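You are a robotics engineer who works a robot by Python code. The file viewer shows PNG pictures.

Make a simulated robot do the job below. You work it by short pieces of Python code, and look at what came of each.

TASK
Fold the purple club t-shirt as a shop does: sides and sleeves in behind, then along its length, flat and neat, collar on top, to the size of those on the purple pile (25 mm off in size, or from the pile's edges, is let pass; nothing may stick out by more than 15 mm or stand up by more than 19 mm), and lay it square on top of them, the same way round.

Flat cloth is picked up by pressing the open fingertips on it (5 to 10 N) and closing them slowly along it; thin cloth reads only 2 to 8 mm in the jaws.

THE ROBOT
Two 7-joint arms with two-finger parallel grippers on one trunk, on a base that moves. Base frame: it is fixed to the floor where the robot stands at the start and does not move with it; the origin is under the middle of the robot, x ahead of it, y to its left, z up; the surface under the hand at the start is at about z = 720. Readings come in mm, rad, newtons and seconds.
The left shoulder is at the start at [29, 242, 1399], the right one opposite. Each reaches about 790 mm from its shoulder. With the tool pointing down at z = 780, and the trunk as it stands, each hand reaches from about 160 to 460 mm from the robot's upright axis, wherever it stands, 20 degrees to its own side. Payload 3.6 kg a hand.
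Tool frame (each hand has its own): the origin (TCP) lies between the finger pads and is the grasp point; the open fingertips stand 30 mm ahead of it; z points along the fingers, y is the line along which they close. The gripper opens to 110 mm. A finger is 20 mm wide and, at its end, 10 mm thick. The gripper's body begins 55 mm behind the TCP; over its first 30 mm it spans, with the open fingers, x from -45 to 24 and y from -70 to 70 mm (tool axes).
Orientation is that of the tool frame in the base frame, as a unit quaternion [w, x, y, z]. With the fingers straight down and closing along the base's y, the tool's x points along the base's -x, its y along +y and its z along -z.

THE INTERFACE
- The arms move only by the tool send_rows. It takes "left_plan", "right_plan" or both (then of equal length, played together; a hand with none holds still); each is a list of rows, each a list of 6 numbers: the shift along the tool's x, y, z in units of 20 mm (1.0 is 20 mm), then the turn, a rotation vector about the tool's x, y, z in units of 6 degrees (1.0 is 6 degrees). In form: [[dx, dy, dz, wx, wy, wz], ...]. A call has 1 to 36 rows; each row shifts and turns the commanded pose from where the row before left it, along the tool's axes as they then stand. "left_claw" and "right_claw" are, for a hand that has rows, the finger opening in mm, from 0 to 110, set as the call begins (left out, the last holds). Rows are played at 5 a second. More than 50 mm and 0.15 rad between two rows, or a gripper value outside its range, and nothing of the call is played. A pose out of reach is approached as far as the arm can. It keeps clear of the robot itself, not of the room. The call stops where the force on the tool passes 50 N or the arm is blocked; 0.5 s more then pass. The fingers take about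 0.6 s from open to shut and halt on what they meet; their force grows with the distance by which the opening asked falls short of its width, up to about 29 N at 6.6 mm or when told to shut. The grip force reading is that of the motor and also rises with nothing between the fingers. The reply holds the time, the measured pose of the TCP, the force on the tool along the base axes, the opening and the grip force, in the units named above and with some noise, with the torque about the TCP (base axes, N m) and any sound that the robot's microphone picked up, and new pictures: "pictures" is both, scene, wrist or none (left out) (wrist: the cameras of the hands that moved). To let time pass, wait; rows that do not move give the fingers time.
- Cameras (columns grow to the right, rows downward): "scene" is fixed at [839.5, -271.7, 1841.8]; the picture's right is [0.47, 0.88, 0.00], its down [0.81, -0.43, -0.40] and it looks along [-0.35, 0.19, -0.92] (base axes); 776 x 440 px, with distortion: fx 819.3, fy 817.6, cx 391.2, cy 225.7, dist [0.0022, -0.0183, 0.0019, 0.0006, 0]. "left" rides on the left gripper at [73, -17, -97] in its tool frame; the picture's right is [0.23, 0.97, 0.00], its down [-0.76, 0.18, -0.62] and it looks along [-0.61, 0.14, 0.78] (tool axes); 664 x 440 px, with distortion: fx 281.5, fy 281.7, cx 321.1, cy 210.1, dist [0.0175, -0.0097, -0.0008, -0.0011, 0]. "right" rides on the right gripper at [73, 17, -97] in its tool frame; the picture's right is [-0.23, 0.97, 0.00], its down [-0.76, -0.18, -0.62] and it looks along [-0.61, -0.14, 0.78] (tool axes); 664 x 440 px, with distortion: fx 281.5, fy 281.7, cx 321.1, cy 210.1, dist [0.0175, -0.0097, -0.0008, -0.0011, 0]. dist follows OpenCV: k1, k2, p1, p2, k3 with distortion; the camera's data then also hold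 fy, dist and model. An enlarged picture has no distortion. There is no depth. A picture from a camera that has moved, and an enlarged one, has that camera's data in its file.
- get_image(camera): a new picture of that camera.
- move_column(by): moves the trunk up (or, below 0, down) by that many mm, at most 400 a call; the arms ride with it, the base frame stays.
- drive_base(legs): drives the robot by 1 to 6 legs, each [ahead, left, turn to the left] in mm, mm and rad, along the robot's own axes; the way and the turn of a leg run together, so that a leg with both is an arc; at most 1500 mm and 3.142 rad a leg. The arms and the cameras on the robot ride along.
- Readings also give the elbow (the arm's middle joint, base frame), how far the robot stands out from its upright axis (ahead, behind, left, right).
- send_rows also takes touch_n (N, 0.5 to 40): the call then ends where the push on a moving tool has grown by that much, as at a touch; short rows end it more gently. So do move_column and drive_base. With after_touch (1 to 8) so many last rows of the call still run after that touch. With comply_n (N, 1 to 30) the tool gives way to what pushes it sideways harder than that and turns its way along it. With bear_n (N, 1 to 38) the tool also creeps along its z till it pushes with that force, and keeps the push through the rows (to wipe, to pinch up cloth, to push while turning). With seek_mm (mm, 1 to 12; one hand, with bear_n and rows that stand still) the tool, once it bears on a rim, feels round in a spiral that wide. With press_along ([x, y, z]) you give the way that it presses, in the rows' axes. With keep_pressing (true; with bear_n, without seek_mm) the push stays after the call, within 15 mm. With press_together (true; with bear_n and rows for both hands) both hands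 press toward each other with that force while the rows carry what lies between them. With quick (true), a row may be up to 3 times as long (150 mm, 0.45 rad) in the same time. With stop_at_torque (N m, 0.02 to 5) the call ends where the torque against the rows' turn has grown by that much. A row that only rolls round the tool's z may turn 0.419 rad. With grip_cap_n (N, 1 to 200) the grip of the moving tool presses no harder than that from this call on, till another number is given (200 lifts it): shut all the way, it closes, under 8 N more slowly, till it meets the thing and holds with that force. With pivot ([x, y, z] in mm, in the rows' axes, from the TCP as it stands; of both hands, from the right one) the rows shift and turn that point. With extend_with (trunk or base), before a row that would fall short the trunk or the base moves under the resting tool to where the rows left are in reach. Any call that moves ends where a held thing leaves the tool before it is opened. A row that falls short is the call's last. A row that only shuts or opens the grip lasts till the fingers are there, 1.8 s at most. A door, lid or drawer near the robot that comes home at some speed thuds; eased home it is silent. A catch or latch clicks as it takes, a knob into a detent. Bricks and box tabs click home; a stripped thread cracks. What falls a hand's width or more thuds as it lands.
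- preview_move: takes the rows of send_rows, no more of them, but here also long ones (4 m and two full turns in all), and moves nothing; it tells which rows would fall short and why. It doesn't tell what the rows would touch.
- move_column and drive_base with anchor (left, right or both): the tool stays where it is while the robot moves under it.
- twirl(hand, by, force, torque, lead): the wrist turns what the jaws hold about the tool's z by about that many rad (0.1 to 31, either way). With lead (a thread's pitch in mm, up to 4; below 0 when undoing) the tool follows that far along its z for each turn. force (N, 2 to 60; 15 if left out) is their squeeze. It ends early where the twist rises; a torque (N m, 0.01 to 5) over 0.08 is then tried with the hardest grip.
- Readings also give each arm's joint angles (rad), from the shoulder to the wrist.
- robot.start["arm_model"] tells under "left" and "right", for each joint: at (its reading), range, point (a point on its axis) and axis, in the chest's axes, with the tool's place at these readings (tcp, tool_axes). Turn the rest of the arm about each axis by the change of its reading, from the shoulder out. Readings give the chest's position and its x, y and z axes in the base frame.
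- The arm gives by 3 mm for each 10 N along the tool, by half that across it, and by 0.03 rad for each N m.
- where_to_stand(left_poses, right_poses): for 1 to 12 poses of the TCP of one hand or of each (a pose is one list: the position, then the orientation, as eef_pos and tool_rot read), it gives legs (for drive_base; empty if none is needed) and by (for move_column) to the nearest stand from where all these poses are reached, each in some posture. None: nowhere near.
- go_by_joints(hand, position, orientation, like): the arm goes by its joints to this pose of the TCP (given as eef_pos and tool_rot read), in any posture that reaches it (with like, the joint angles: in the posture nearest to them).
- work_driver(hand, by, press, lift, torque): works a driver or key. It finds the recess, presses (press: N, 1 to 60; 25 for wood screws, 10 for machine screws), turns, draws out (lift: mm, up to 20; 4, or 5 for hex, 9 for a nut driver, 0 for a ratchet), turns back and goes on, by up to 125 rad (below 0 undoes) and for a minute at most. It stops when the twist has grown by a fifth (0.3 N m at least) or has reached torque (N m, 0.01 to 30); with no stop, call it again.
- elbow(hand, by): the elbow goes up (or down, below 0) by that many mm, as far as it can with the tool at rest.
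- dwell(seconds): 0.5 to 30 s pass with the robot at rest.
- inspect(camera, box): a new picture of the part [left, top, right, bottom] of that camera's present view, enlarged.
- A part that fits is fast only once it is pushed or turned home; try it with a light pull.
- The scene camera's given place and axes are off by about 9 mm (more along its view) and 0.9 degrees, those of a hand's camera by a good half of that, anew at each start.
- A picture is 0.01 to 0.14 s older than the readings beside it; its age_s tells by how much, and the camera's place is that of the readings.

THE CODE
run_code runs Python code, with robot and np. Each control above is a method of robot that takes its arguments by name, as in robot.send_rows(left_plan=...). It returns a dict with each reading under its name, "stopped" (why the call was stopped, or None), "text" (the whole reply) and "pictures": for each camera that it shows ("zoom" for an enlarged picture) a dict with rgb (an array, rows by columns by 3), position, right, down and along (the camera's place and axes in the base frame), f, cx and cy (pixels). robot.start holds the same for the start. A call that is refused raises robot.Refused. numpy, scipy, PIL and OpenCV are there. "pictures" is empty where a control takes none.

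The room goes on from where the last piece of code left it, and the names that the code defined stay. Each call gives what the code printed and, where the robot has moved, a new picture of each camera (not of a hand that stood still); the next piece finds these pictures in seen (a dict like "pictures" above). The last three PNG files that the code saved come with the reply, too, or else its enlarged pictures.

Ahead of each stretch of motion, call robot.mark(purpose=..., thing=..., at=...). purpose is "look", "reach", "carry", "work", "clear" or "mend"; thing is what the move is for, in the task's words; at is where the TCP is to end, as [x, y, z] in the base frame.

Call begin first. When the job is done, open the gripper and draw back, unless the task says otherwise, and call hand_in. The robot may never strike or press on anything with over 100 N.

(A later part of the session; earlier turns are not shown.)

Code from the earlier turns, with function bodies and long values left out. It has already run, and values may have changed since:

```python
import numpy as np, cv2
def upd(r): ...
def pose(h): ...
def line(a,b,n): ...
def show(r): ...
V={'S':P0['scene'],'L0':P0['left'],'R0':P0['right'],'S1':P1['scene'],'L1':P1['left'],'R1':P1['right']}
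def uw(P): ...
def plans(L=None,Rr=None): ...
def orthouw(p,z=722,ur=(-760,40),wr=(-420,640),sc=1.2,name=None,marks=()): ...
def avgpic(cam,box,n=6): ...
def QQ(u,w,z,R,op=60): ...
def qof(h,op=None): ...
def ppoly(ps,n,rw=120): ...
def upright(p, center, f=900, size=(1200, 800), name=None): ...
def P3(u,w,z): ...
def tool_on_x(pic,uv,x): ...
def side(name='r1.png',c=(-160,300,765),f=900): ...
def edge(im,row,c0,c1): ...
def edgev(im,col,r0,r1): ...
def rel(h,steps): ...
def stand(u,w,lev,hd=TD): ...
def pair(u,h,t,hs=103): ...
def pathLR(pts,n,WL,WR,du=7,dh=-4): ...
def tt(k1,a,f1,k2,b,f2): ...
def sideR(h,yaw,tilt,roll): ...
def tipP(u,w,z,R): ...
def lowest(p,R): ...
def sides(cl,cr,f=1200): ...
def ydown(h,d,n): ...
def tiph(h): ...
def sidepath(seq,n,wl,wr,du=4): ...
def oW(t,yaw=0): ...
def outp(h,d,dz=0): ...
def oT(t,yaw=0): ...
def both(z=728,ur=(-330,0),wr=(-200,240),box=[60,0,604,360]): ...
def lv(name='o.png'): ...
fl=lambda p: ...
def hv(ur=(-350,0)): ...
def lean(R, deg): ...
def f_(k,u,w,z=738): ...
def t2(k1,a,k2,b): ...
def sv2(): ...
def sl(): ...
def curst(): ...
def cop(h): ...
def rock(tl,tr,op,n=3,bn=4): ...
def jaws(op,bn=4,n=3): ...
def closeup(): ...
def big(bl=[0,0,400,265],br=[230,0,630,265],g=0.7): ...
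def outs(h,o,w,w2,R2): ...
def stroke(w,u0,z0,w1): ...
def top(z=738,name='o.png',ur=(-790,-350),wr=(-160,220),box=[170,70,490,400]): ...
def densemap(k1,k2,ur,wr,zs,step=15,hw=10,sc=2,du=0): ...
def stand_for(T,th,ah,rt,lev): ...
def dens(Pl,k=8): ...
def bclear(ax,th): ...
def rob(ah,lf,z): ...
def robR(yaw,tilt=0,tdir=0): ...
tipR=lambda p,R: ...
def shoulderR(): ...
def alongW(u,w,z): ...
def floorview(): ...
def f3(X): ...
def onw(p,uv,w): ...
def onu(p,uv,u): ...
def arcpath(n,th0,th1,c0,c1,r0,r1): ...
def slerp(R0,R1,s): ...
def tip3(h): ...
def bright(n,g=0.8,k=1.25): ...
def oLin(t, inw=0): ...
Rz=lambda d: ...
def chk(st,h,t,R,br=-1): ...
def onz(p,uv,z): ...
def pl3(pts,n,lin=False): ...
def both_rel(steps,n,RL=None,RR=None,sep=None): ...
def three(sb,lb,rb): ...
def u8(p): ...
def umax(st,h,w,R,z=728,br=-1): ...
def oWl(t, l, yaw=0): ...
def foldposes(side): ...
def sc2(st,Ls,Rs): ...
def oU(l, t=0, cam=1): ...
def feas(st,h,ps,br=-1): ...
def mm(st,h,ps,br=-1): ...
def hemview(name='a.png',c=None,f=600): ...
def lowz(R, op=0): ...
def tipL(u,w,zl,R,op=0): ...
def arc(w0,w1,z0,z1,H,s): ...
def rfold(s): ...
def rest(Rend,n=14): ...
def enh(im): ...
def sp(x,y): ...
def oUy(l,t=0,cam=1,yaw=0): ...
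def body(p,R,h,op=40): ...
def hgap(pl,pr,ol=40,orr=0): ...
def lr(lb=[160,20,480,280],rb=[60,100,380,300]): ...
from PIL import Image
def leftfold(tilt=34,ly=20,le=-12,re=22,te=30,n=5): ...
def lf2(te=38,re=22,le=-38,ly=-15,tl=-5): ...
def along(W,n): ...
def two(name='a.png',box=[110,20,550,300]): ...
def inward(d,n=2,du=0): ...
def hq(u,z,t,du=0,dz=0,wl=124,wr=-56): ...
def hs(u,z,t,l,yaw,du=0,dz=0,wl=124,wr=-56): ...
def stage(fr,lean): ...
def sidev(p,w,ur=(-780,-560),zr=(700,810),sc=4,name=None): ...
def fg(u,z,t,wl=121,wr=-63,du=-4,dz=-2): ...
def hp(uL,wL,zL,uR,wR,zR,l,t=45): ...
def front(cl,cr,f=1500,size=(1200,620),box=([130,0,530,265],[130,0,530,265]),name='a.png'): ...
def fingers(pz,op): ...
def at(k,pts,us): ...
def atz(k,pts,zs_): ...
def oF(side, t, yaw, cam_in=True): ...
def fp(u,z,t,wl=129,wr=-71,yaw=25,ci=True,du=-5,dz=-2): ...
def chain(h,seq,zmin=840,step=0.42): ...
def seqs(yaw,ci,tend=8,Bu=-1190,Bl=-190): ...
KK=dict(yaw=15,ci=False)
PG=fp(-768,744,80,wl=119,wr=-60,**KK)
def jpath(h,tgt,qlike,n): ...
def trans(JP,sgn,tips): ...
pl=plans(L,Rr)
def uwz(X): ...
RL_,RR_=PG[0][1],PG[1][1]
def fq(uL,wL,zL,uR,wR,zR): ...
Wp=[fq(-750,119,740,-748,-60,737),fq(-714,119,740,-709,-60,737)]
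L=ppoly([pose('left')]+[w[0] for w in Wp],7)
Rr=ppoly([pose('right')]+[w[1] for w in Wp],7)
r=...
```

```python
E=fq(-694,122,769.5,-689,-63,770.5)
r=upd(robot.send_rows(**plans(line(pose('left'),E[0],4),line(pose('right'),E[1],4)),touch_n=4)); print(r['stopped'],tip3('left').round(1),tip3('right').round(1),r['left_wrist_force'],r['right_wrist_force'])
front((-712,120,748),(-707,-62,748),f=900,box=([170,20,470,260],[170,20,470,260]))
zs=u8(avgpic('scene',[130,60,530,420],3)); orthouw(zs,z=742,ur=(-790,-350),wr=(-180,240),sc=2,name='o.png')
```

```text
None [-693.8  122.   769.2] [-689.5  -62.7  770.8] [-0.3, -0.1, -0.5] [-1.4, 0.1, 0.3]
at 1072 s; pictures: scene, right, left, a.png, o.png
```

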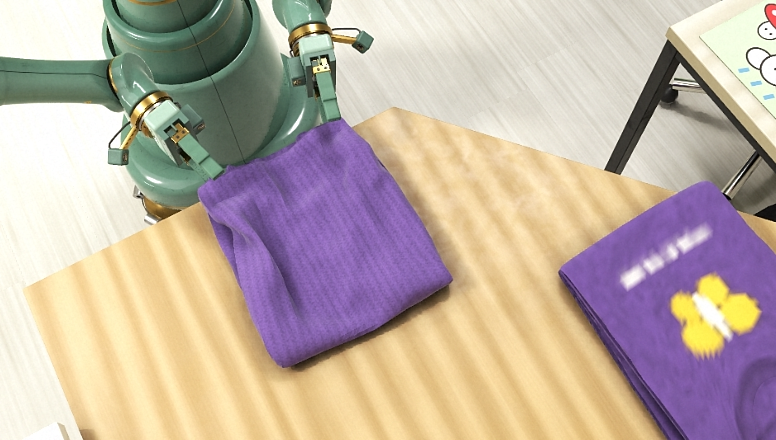

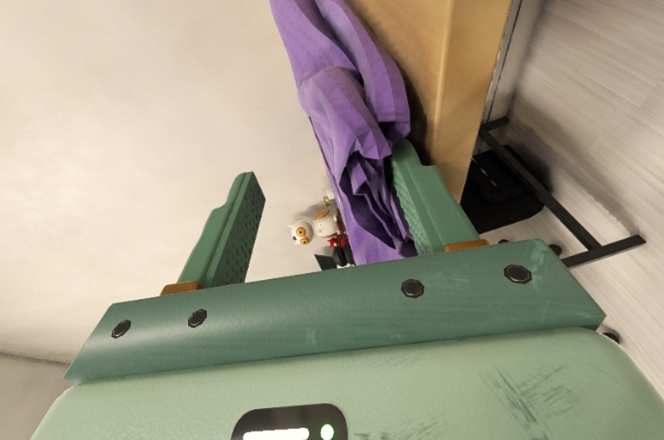

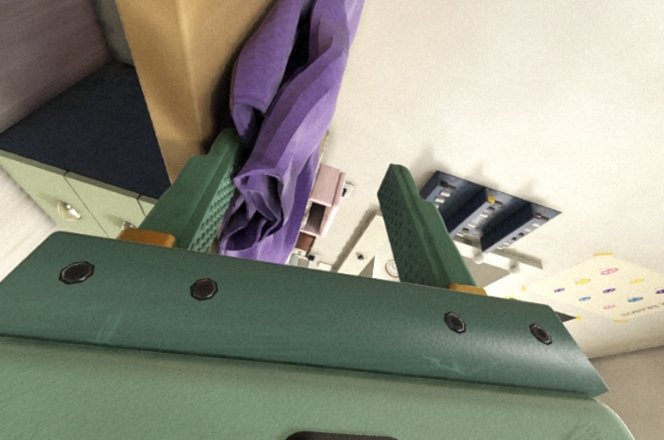

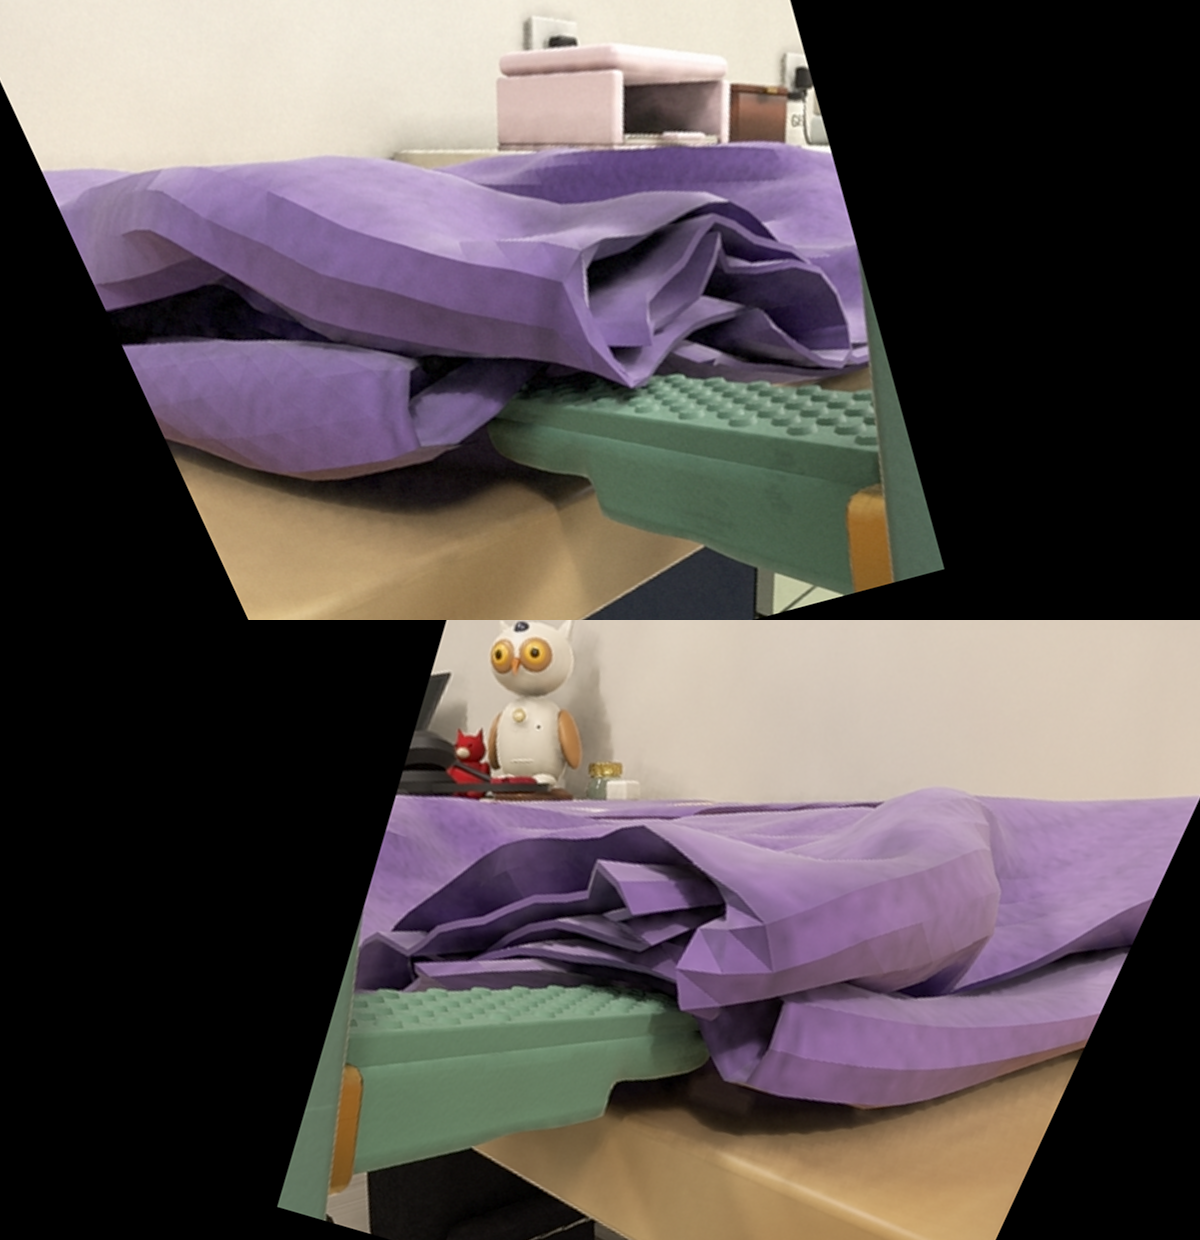

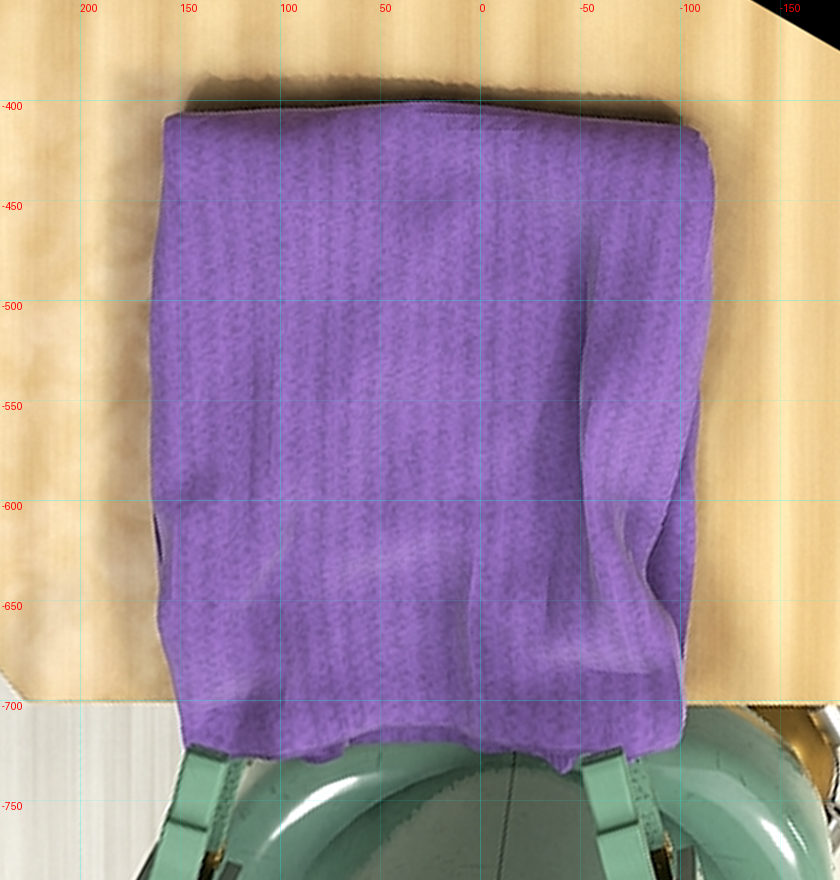

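```python
def atw(k,pts,ws):
    for q in pts: print(k,q,[np.r_[uw(onw(V[k],q,w)),onw(V[k],q,w)[2]].round(0).tolist() for w in ws])
atw('L',[(425,445),(410,400)],(152,157,162)); atw('L',[(635,385),(583,255)],(138,143,148)); atw('L',[(495,410)],(132,))
atw('R',[(725,460),(780,380)],(-92,-97,-102)); atw('R',[(680,385),(715,280)],(-85,-92)); atw('R',[(415,365)],(-40,-45)); atw('R',[(700,400)],(-73,))
zs=u8(avgpic('scene',[180,100,380,240],5)); orthouw(zs,z=742,ur=(-770,-660),wr=(-120,180),sc=4,name='o.png'); bright('o.png',0.7,1.1)
V['l2']=u8(avgpic('left',[195,70,335,265],4)); V['r2']=u8(avgpic('right',[305,70,445,265],4))
V['L3']=upright(V['l2'],P3(-712,122,742),f=1900,size=(1200,600)); V['R3']=upright(V['r2'],P3(-707,-62,742),f=1900,size=(1200,600))
Image.fromarray(np.vstack([V['L3']['rgb'],V['R3']['rgb']])).save('a.png'); bright('a.png',0.7,1.15)
```

```text
L (425, 445) [[-710.0, 152.0, 735.0], [-717.0, 157.0, 738.0], [-723.0, 162.0, 740.0]]
L (410, 400) [[-708.0, 152.0, 740.0], [-714.0, 157.0, 742.0], [-721.0, 162.0, 745.0]]
L (635, 385) [[-733.0, 138.0, 744.0], [-737.0, 143.0, 745.0], [-741.0, 148.0, 747.0]]
L (583, 255) [[-725.0, 138.0, 759.0], [-729.0, 143.0, 759.0], [-733.0, 148.0, 760.0]]
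L (495, 410) [[-702.0, 132.0, 733.0]]
R (725, 460) [[-710.0, -92.0, 732.0], [-716.0, -97.0, 735.0], [-721.0, -102.0, 737.0]]
R (780, 380) [[-699.0, -92.0, 741.0], [-706.0, -97.0, 743.0], [-712.0, -102.0, 745.0]]
R (680, 385) [[-712.0, -85.0, 741.0], [-719.0, -92.0, 744.0]]
R (715, 280) [[-705.0, -85.0, 755.0], [-713.0, -92.0, 756.0]]
R (415, 365) [[-728.0, -40.0, 738.0], [-731.0, -45.0, 740.0]]
R (700, 400) [[-696.0, -73.0, 734.0]]
at 1072 s; pictures: o.png, a.png
```

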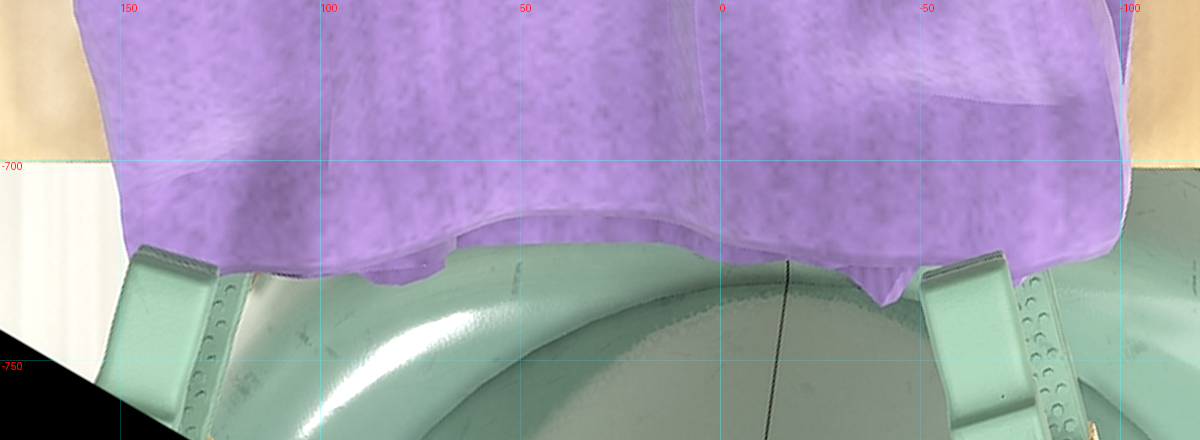

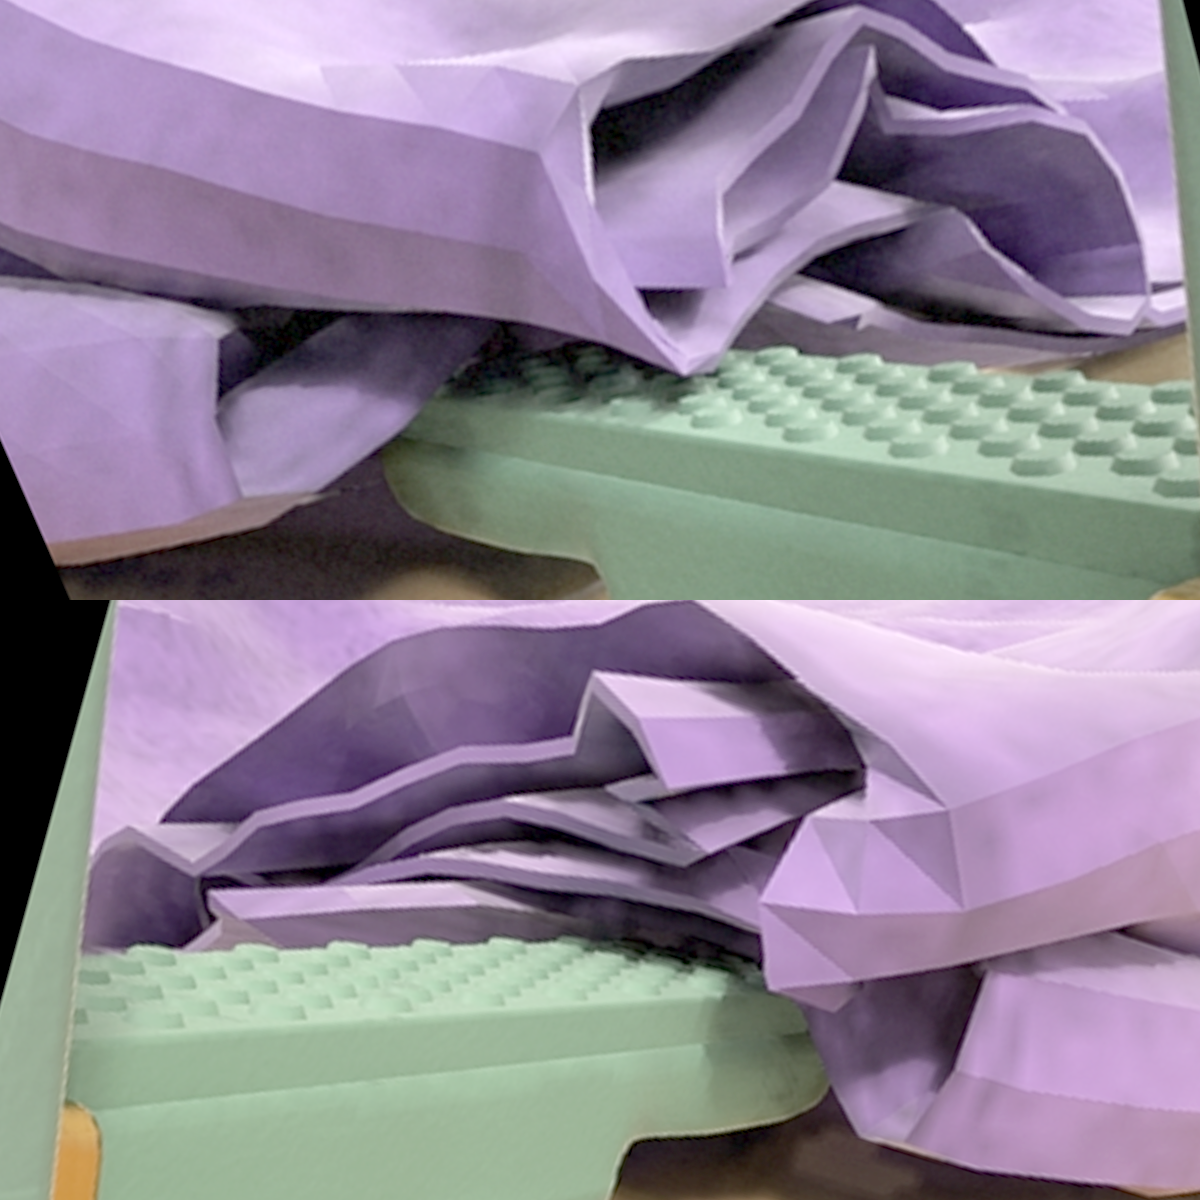

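```python
E=fq(-711,120,769.5,-703,-61,770.5)
r=upd(robot.send_rows(**plans(line(pose('left'),E[0],3),line(pose('right'),E[1],3)))); print(r['stopped'],tip3('left').round(1),tip3('right').round(1))
def ends(cl,cr,f=1500):
    V['l2']=u8(avgpic('left',[185,50,365,265],3)); V['r2']=u8(avgpic('right',[275,50,455,265],3))
    V['L']=upright(V['l2'],P3(*cl),f=f,size=(1200,600)); V['R']=upright(V['r2'],P3(*cr),f=f,size=(1200,600))
    Image.fromarray(np.vstack([V['L']['rgb'],V['R']['rgb']])).save('a.png'); bright('a.png',0.85,1.1)
ends((-722,120,742),(-716,-61,742))
zs=u8(avgpic('scene',[180,100,380,240],4)); orthouw(zs,z=742,ur=(-770,-660),wr=(-120,180),sc=4,name='o.png'); bright('o.png',0.7,1.1)
```

```text
None [-710.9  120.4  770.1] [-703.3  -60.9  770.2]
at 1073 s; pictures: scene, right, left, a.png, o.png
```

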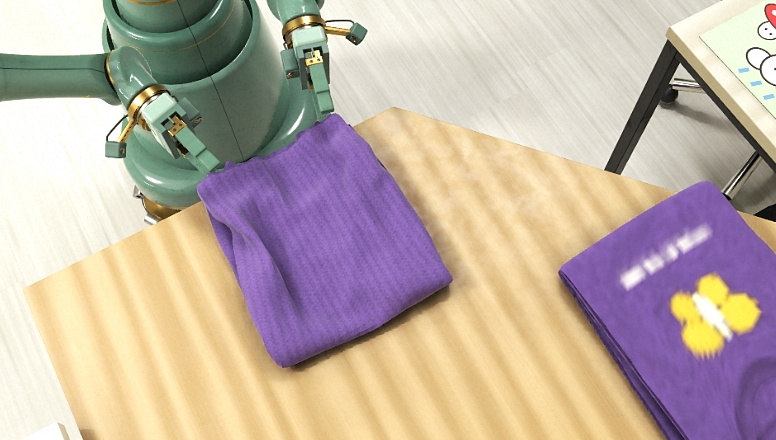

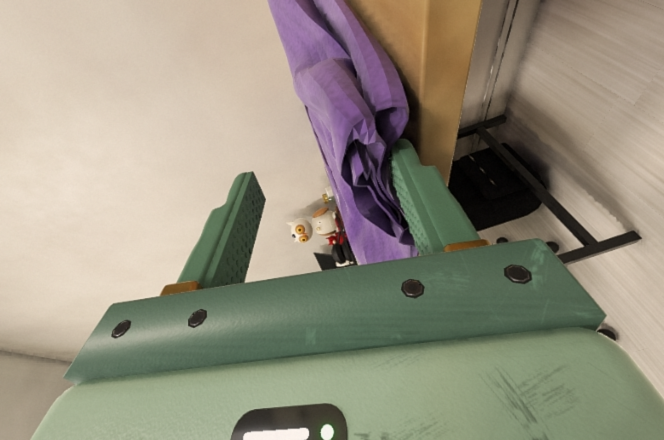

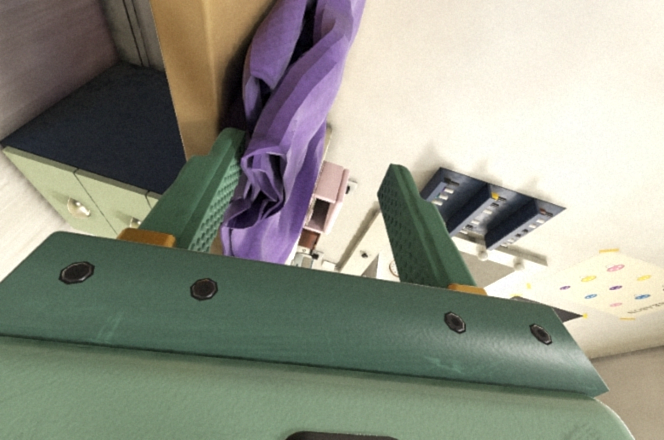

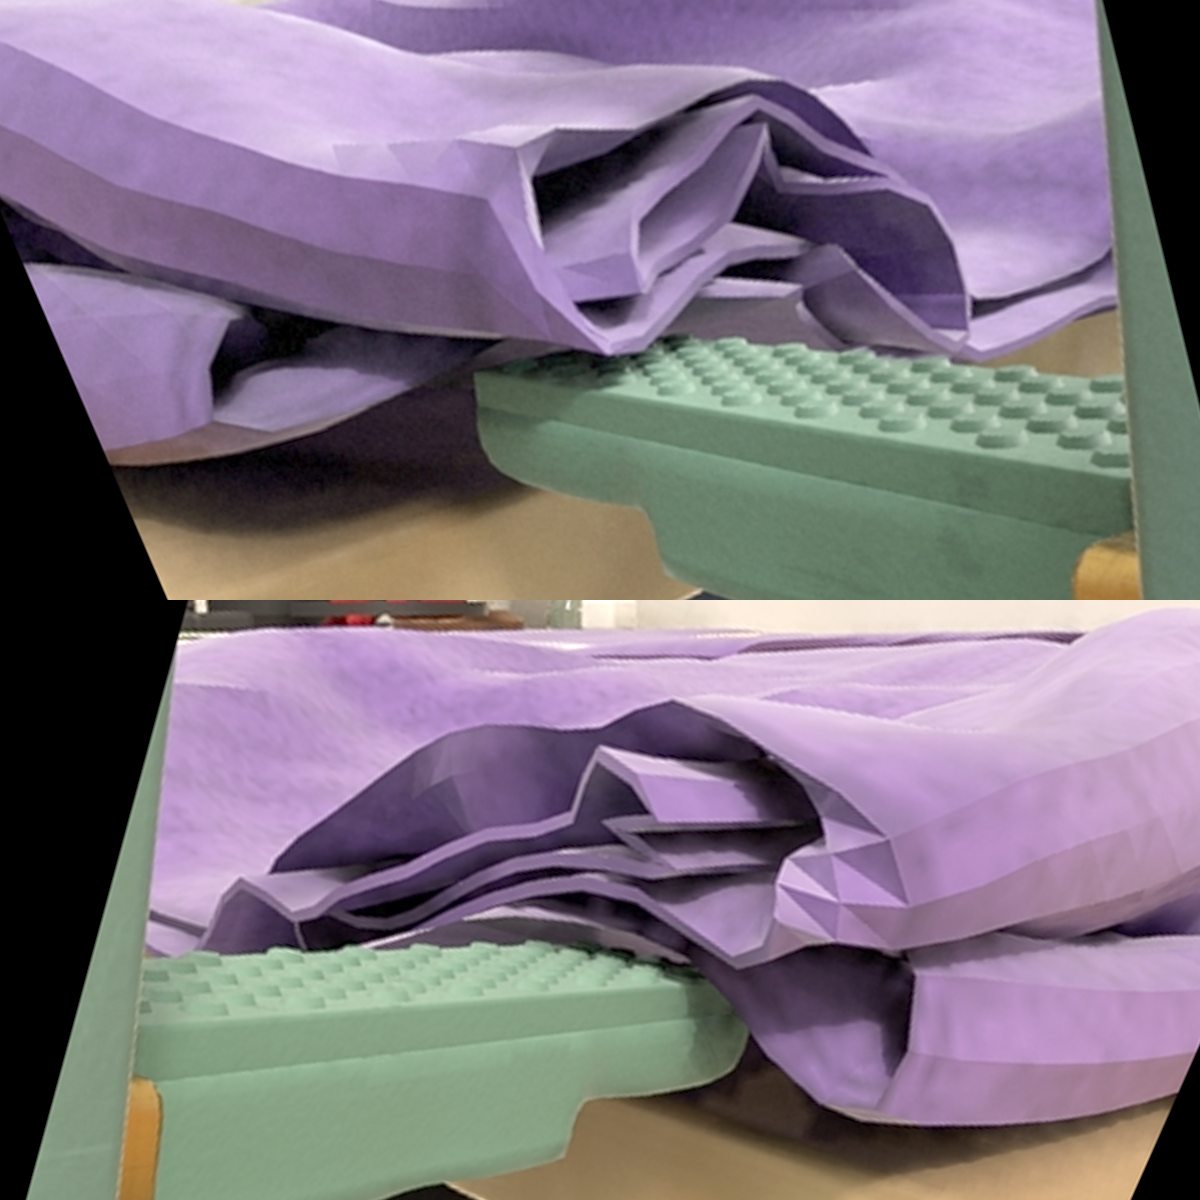

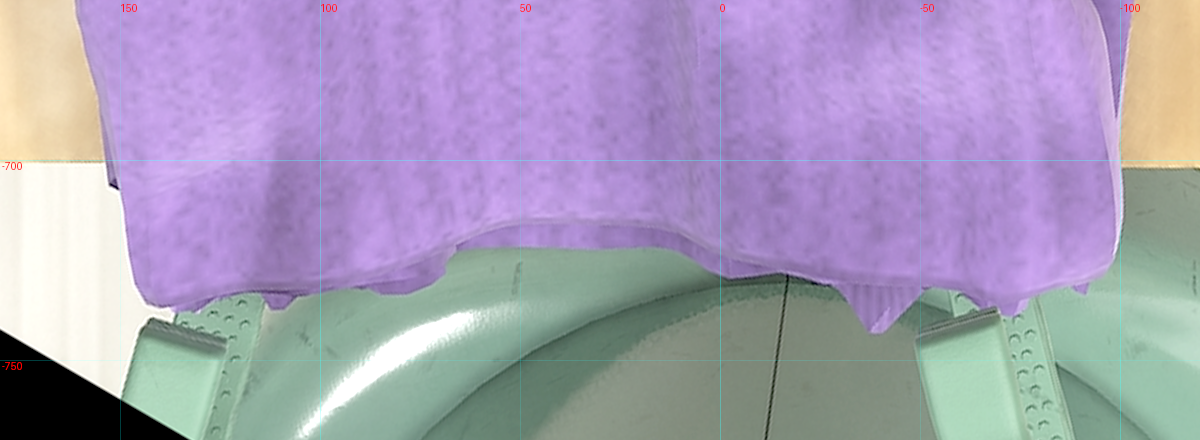

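```python
def dn(h,d,n=2):
    R=pose(h)[1]; s=-np.sign(R[2,1]); return [[0,s*d/20/n,0,0,0,0]]*n
robot.mark(purpose="work",thing="purple club t-shirt: draw the open end over the table's edge",at=[float(x) for x in fq(-747,120,742,-740,-61,742)[0][0]])
for op,d in ((50,9),(30,9),(0,9)):
    ex=[[0]*6]*(3 if op==0 else 0)
    r=upd(robot.send_rows(left_plan=dn('left',d)+ex,right_plan=dn('right',d)+ex,left_claw=op,right_claw=op))
    print(r['stopped'],tip3('left').round(1),tip3('right').round(1),r['left_opening'],r['right_opening'],r['left_grip_force'],r['right_grip_force'],r['left_wrist_force'],r['right_wrist_force'])
ends((-722,120,742),(-716,-61,742),f=1200)
```

```text
None [-712.5  120.   761.1] [-704.7  -61.2  761.2] 49.9 49.8 0.1 0.0 [0.2, 0.1, -0.2] [-0.9, 0.5, 0.0]
None [-714.4  120.2  752. ] [-706.4  -61.6  751.8] 30.2 29.8 0.1 0.0 [0.1, 0.1, -0.4] [-1.0, 0.0, -0.2]
None [-716.   120.6  742.9] [-708.2  -61.3  743.7] 5.9 6.7 26.6 25.8 [0.2, 0.1, -0.3] [-1.1, 0.5, 0.2]
at 1077 s; pictures: scene, right, left, a.png
```

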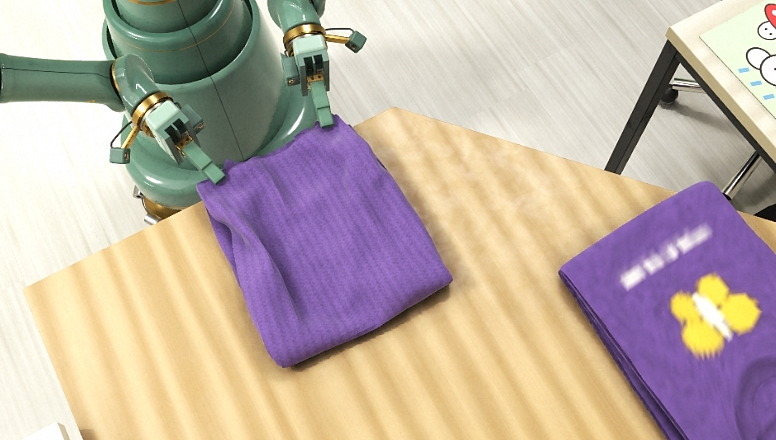

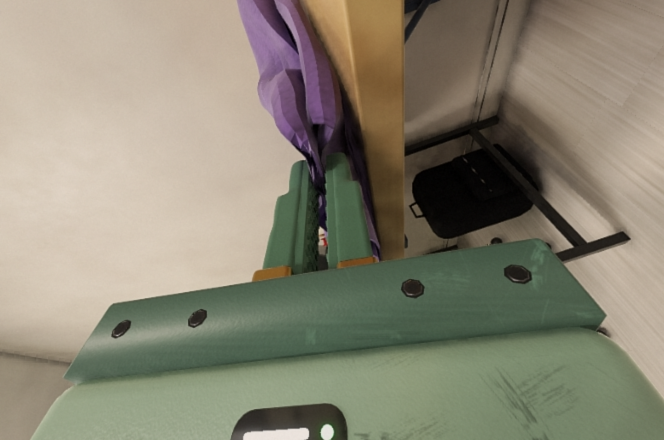

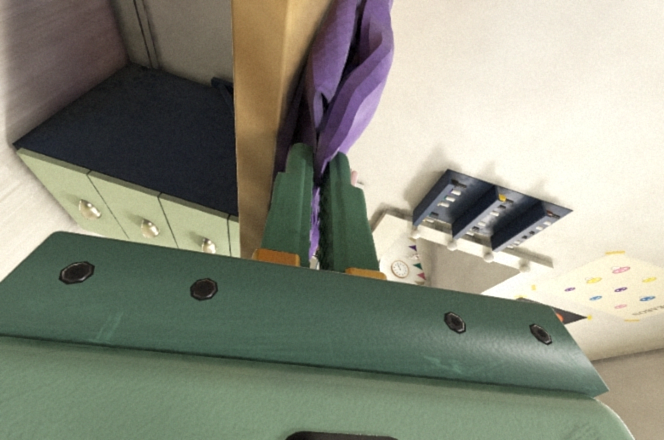

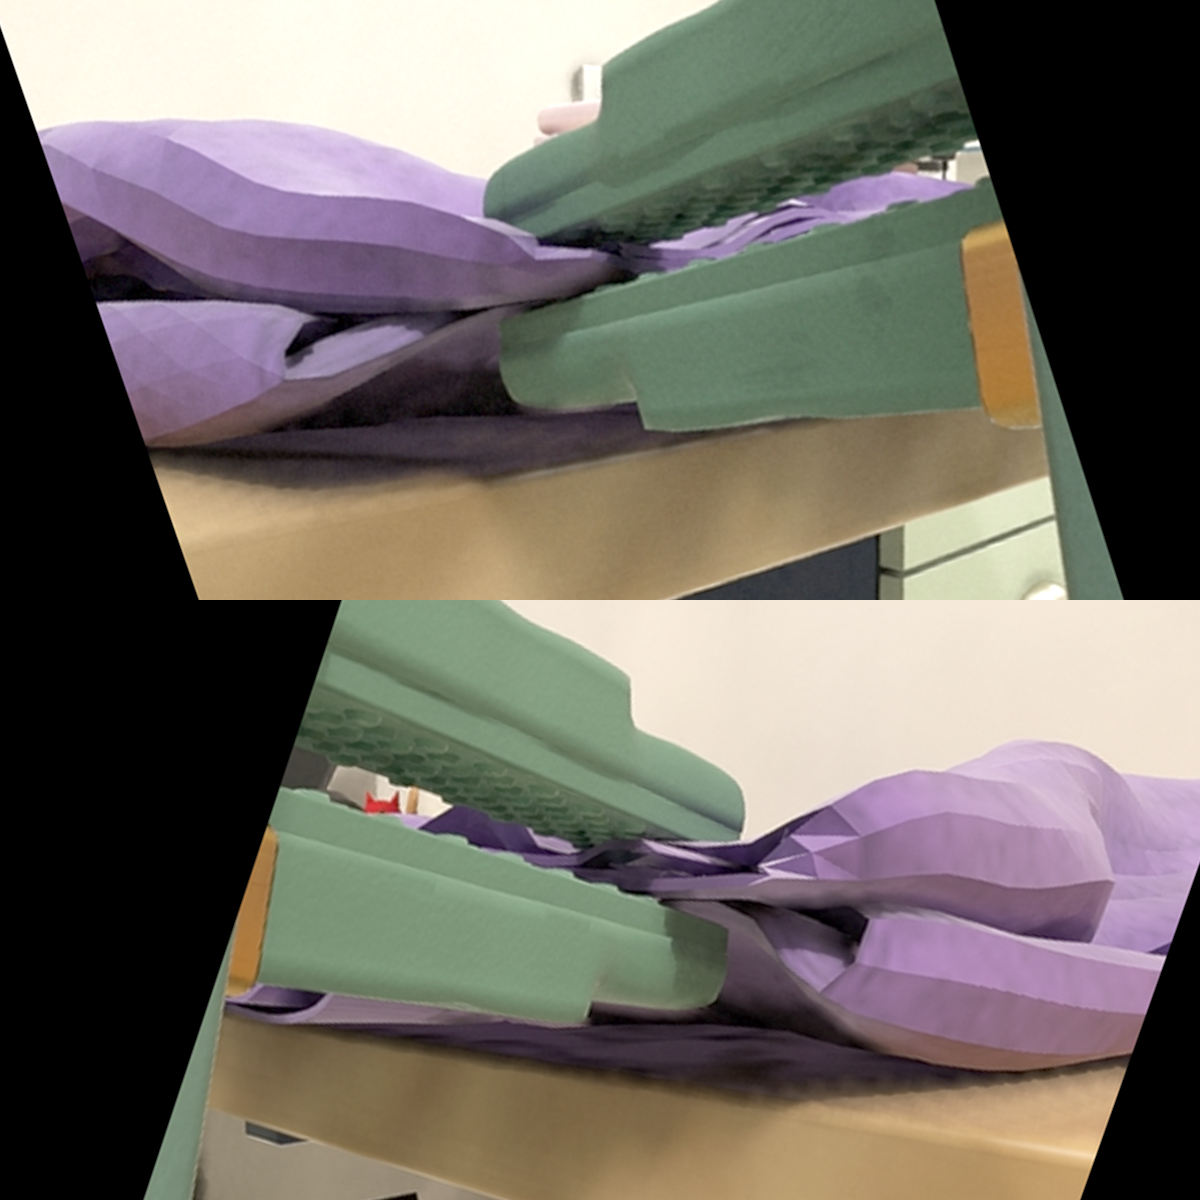

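```python
st=[(-5,0,0),(-8,0,-1),(-8,0,-3),(-7,0,-4),(-4,0,-4)]
r=upd(robot.send_rows(left_plan=rel('left',st),right_plan=rel('right',st)))
print(r['stopped'],tip3('left').round(1),tip3('right').round(1),r['left_opening'],r['right_opening'],r['left_wrist_force'],r['right_wrist_force'])
ends((-750,120,735),(-744,-61,735),f=1000)
zs=u8(avgpic('scene',[130,60,530,420],3)); orthouw(zs,z=742,ur=(-810,-380),wr=(-180,240),sc=2,name='o.png')
```

```text
None [-747.6  120.6  731.1] [-740.   -61.2  732. ] 5.9 6.7 [0.3, 0.0, -0.1] [-0.5, 0.3, 0.3]
at 1083 s; pictures: scene, right, left, a.png, o.png
```

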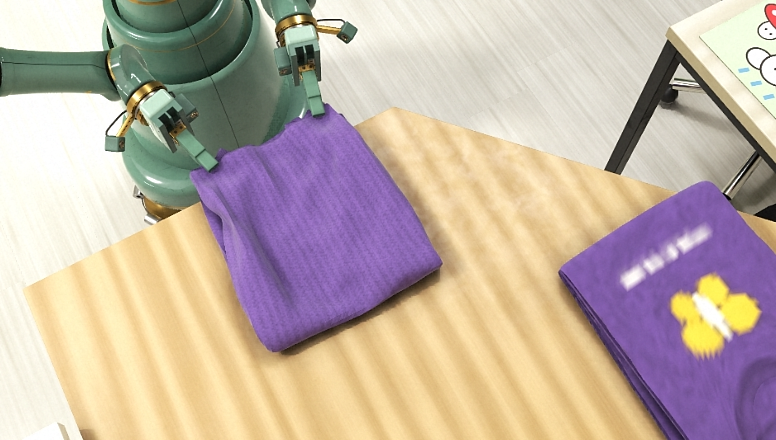

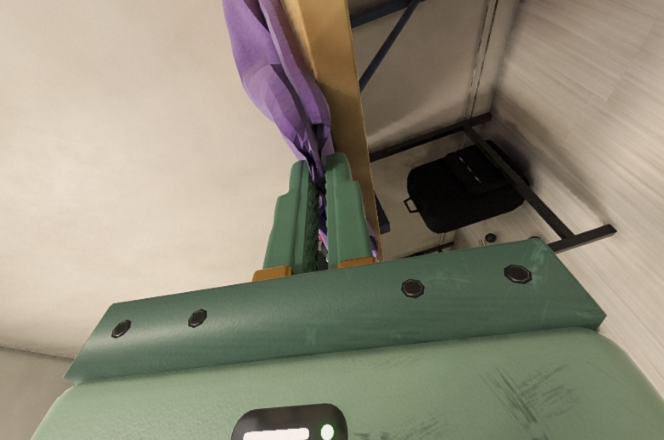

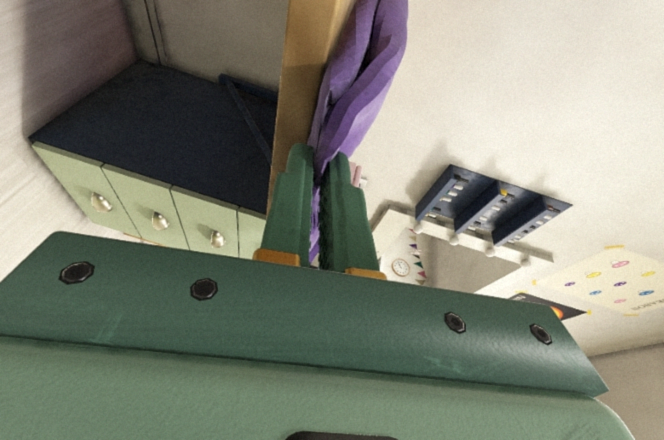

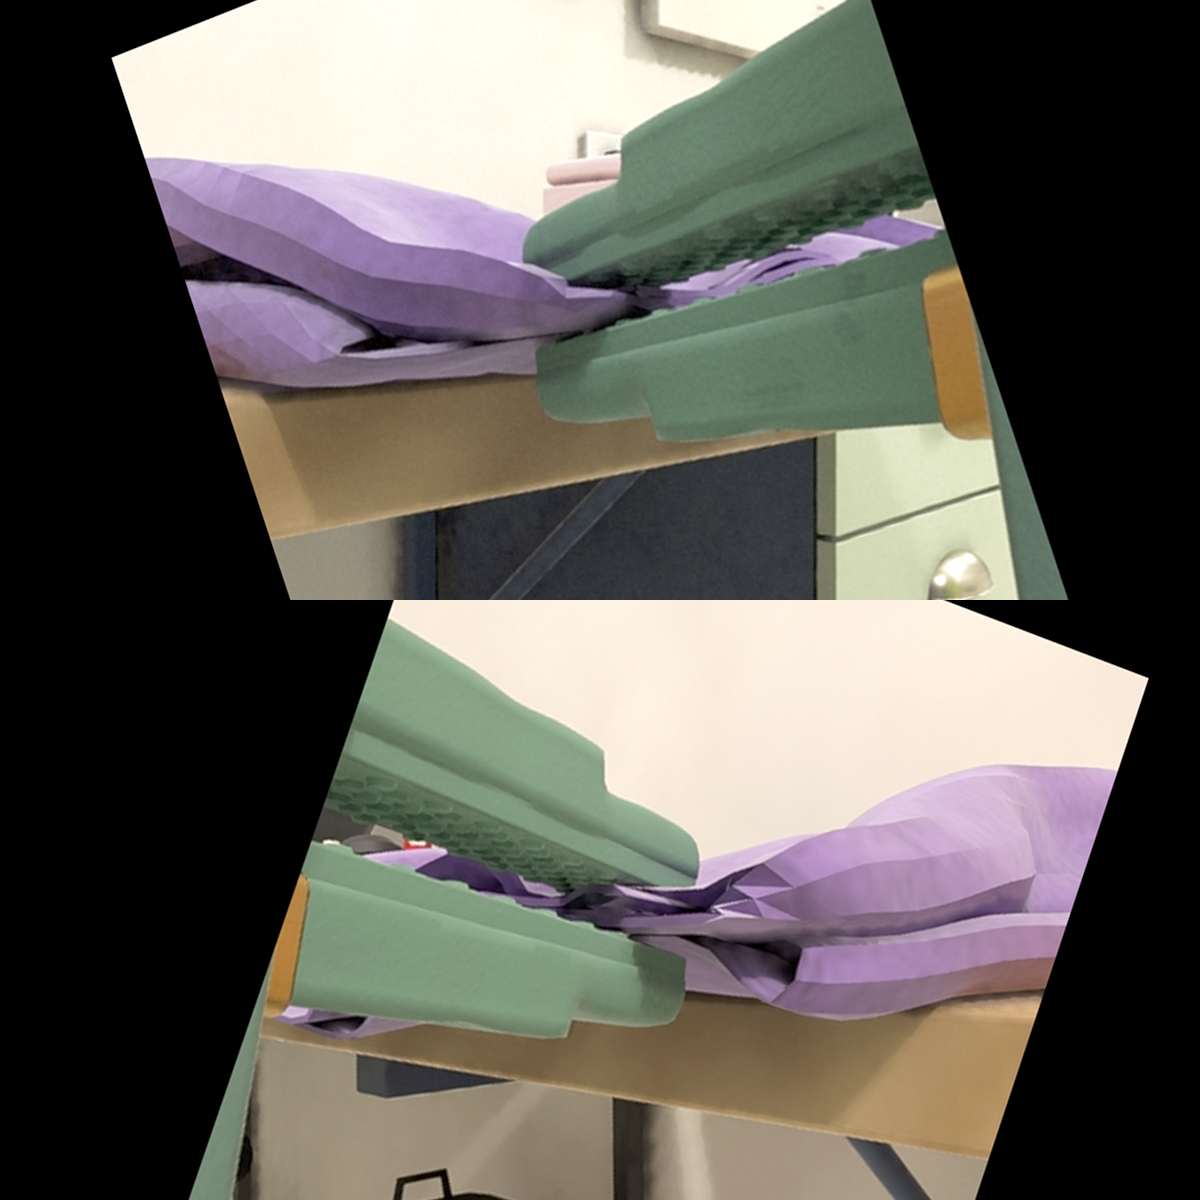

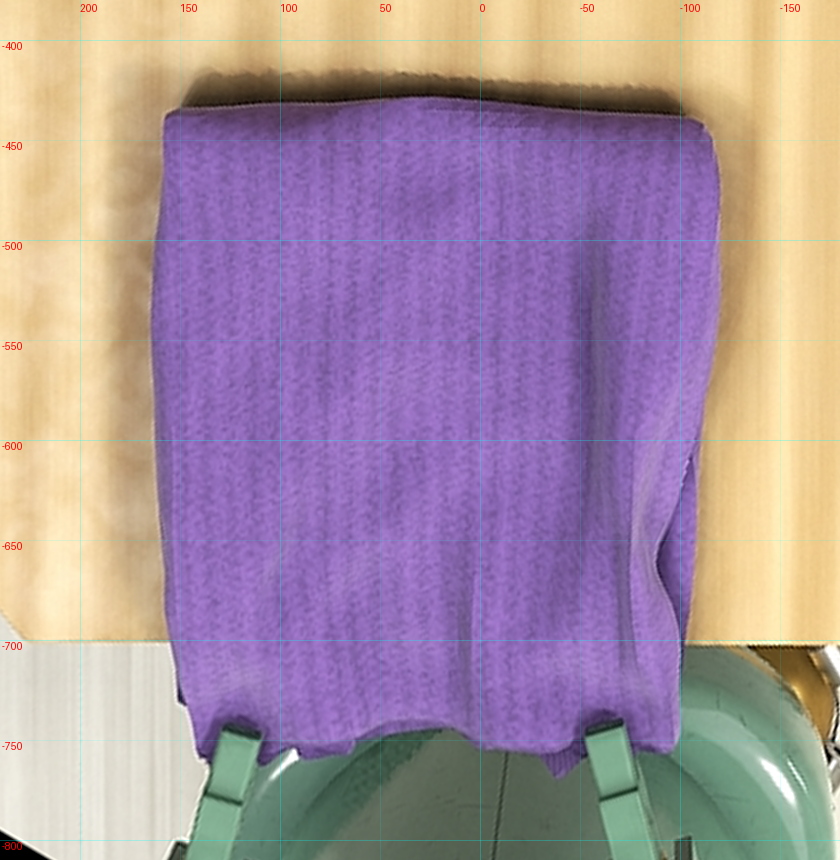

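```python
stL=[(0,0,0),(-3,1,-4),(-8,3,-4),(-10,5,-1),(-8,4,2)]; stR=[(0,0,0),(-3,-2,-4),(-8,-5,-4),(-10,-7,-1),(-8,-6,2)]
r=upd(robot.send_rows(left_plan=rel('left',stL),right_plan=rel('right',stR),left_claw=24,right_claw=24))
print(r['stopped'],tip3('left').round(1),tip3('right').round(1),r['left_opening'],r['right_opening'])
ends((-752,130,725),(-748,-75,725),f=1200)
zs=u8(avgpic('scene',[165,85,385,245],4)); V['s']=zs; orthouw(zs,z=730,ur=(-800,-680),wr=(-120,180),sc=4,name='o.png'); bright('o.png',0.7,1.1)
```

```text
None [-776.8  132.6  723.8] [-768.9  -81.2  724.7] 23.8 23.8
at 1085 s; pictures: scene, right, left, a.png, o.png
```

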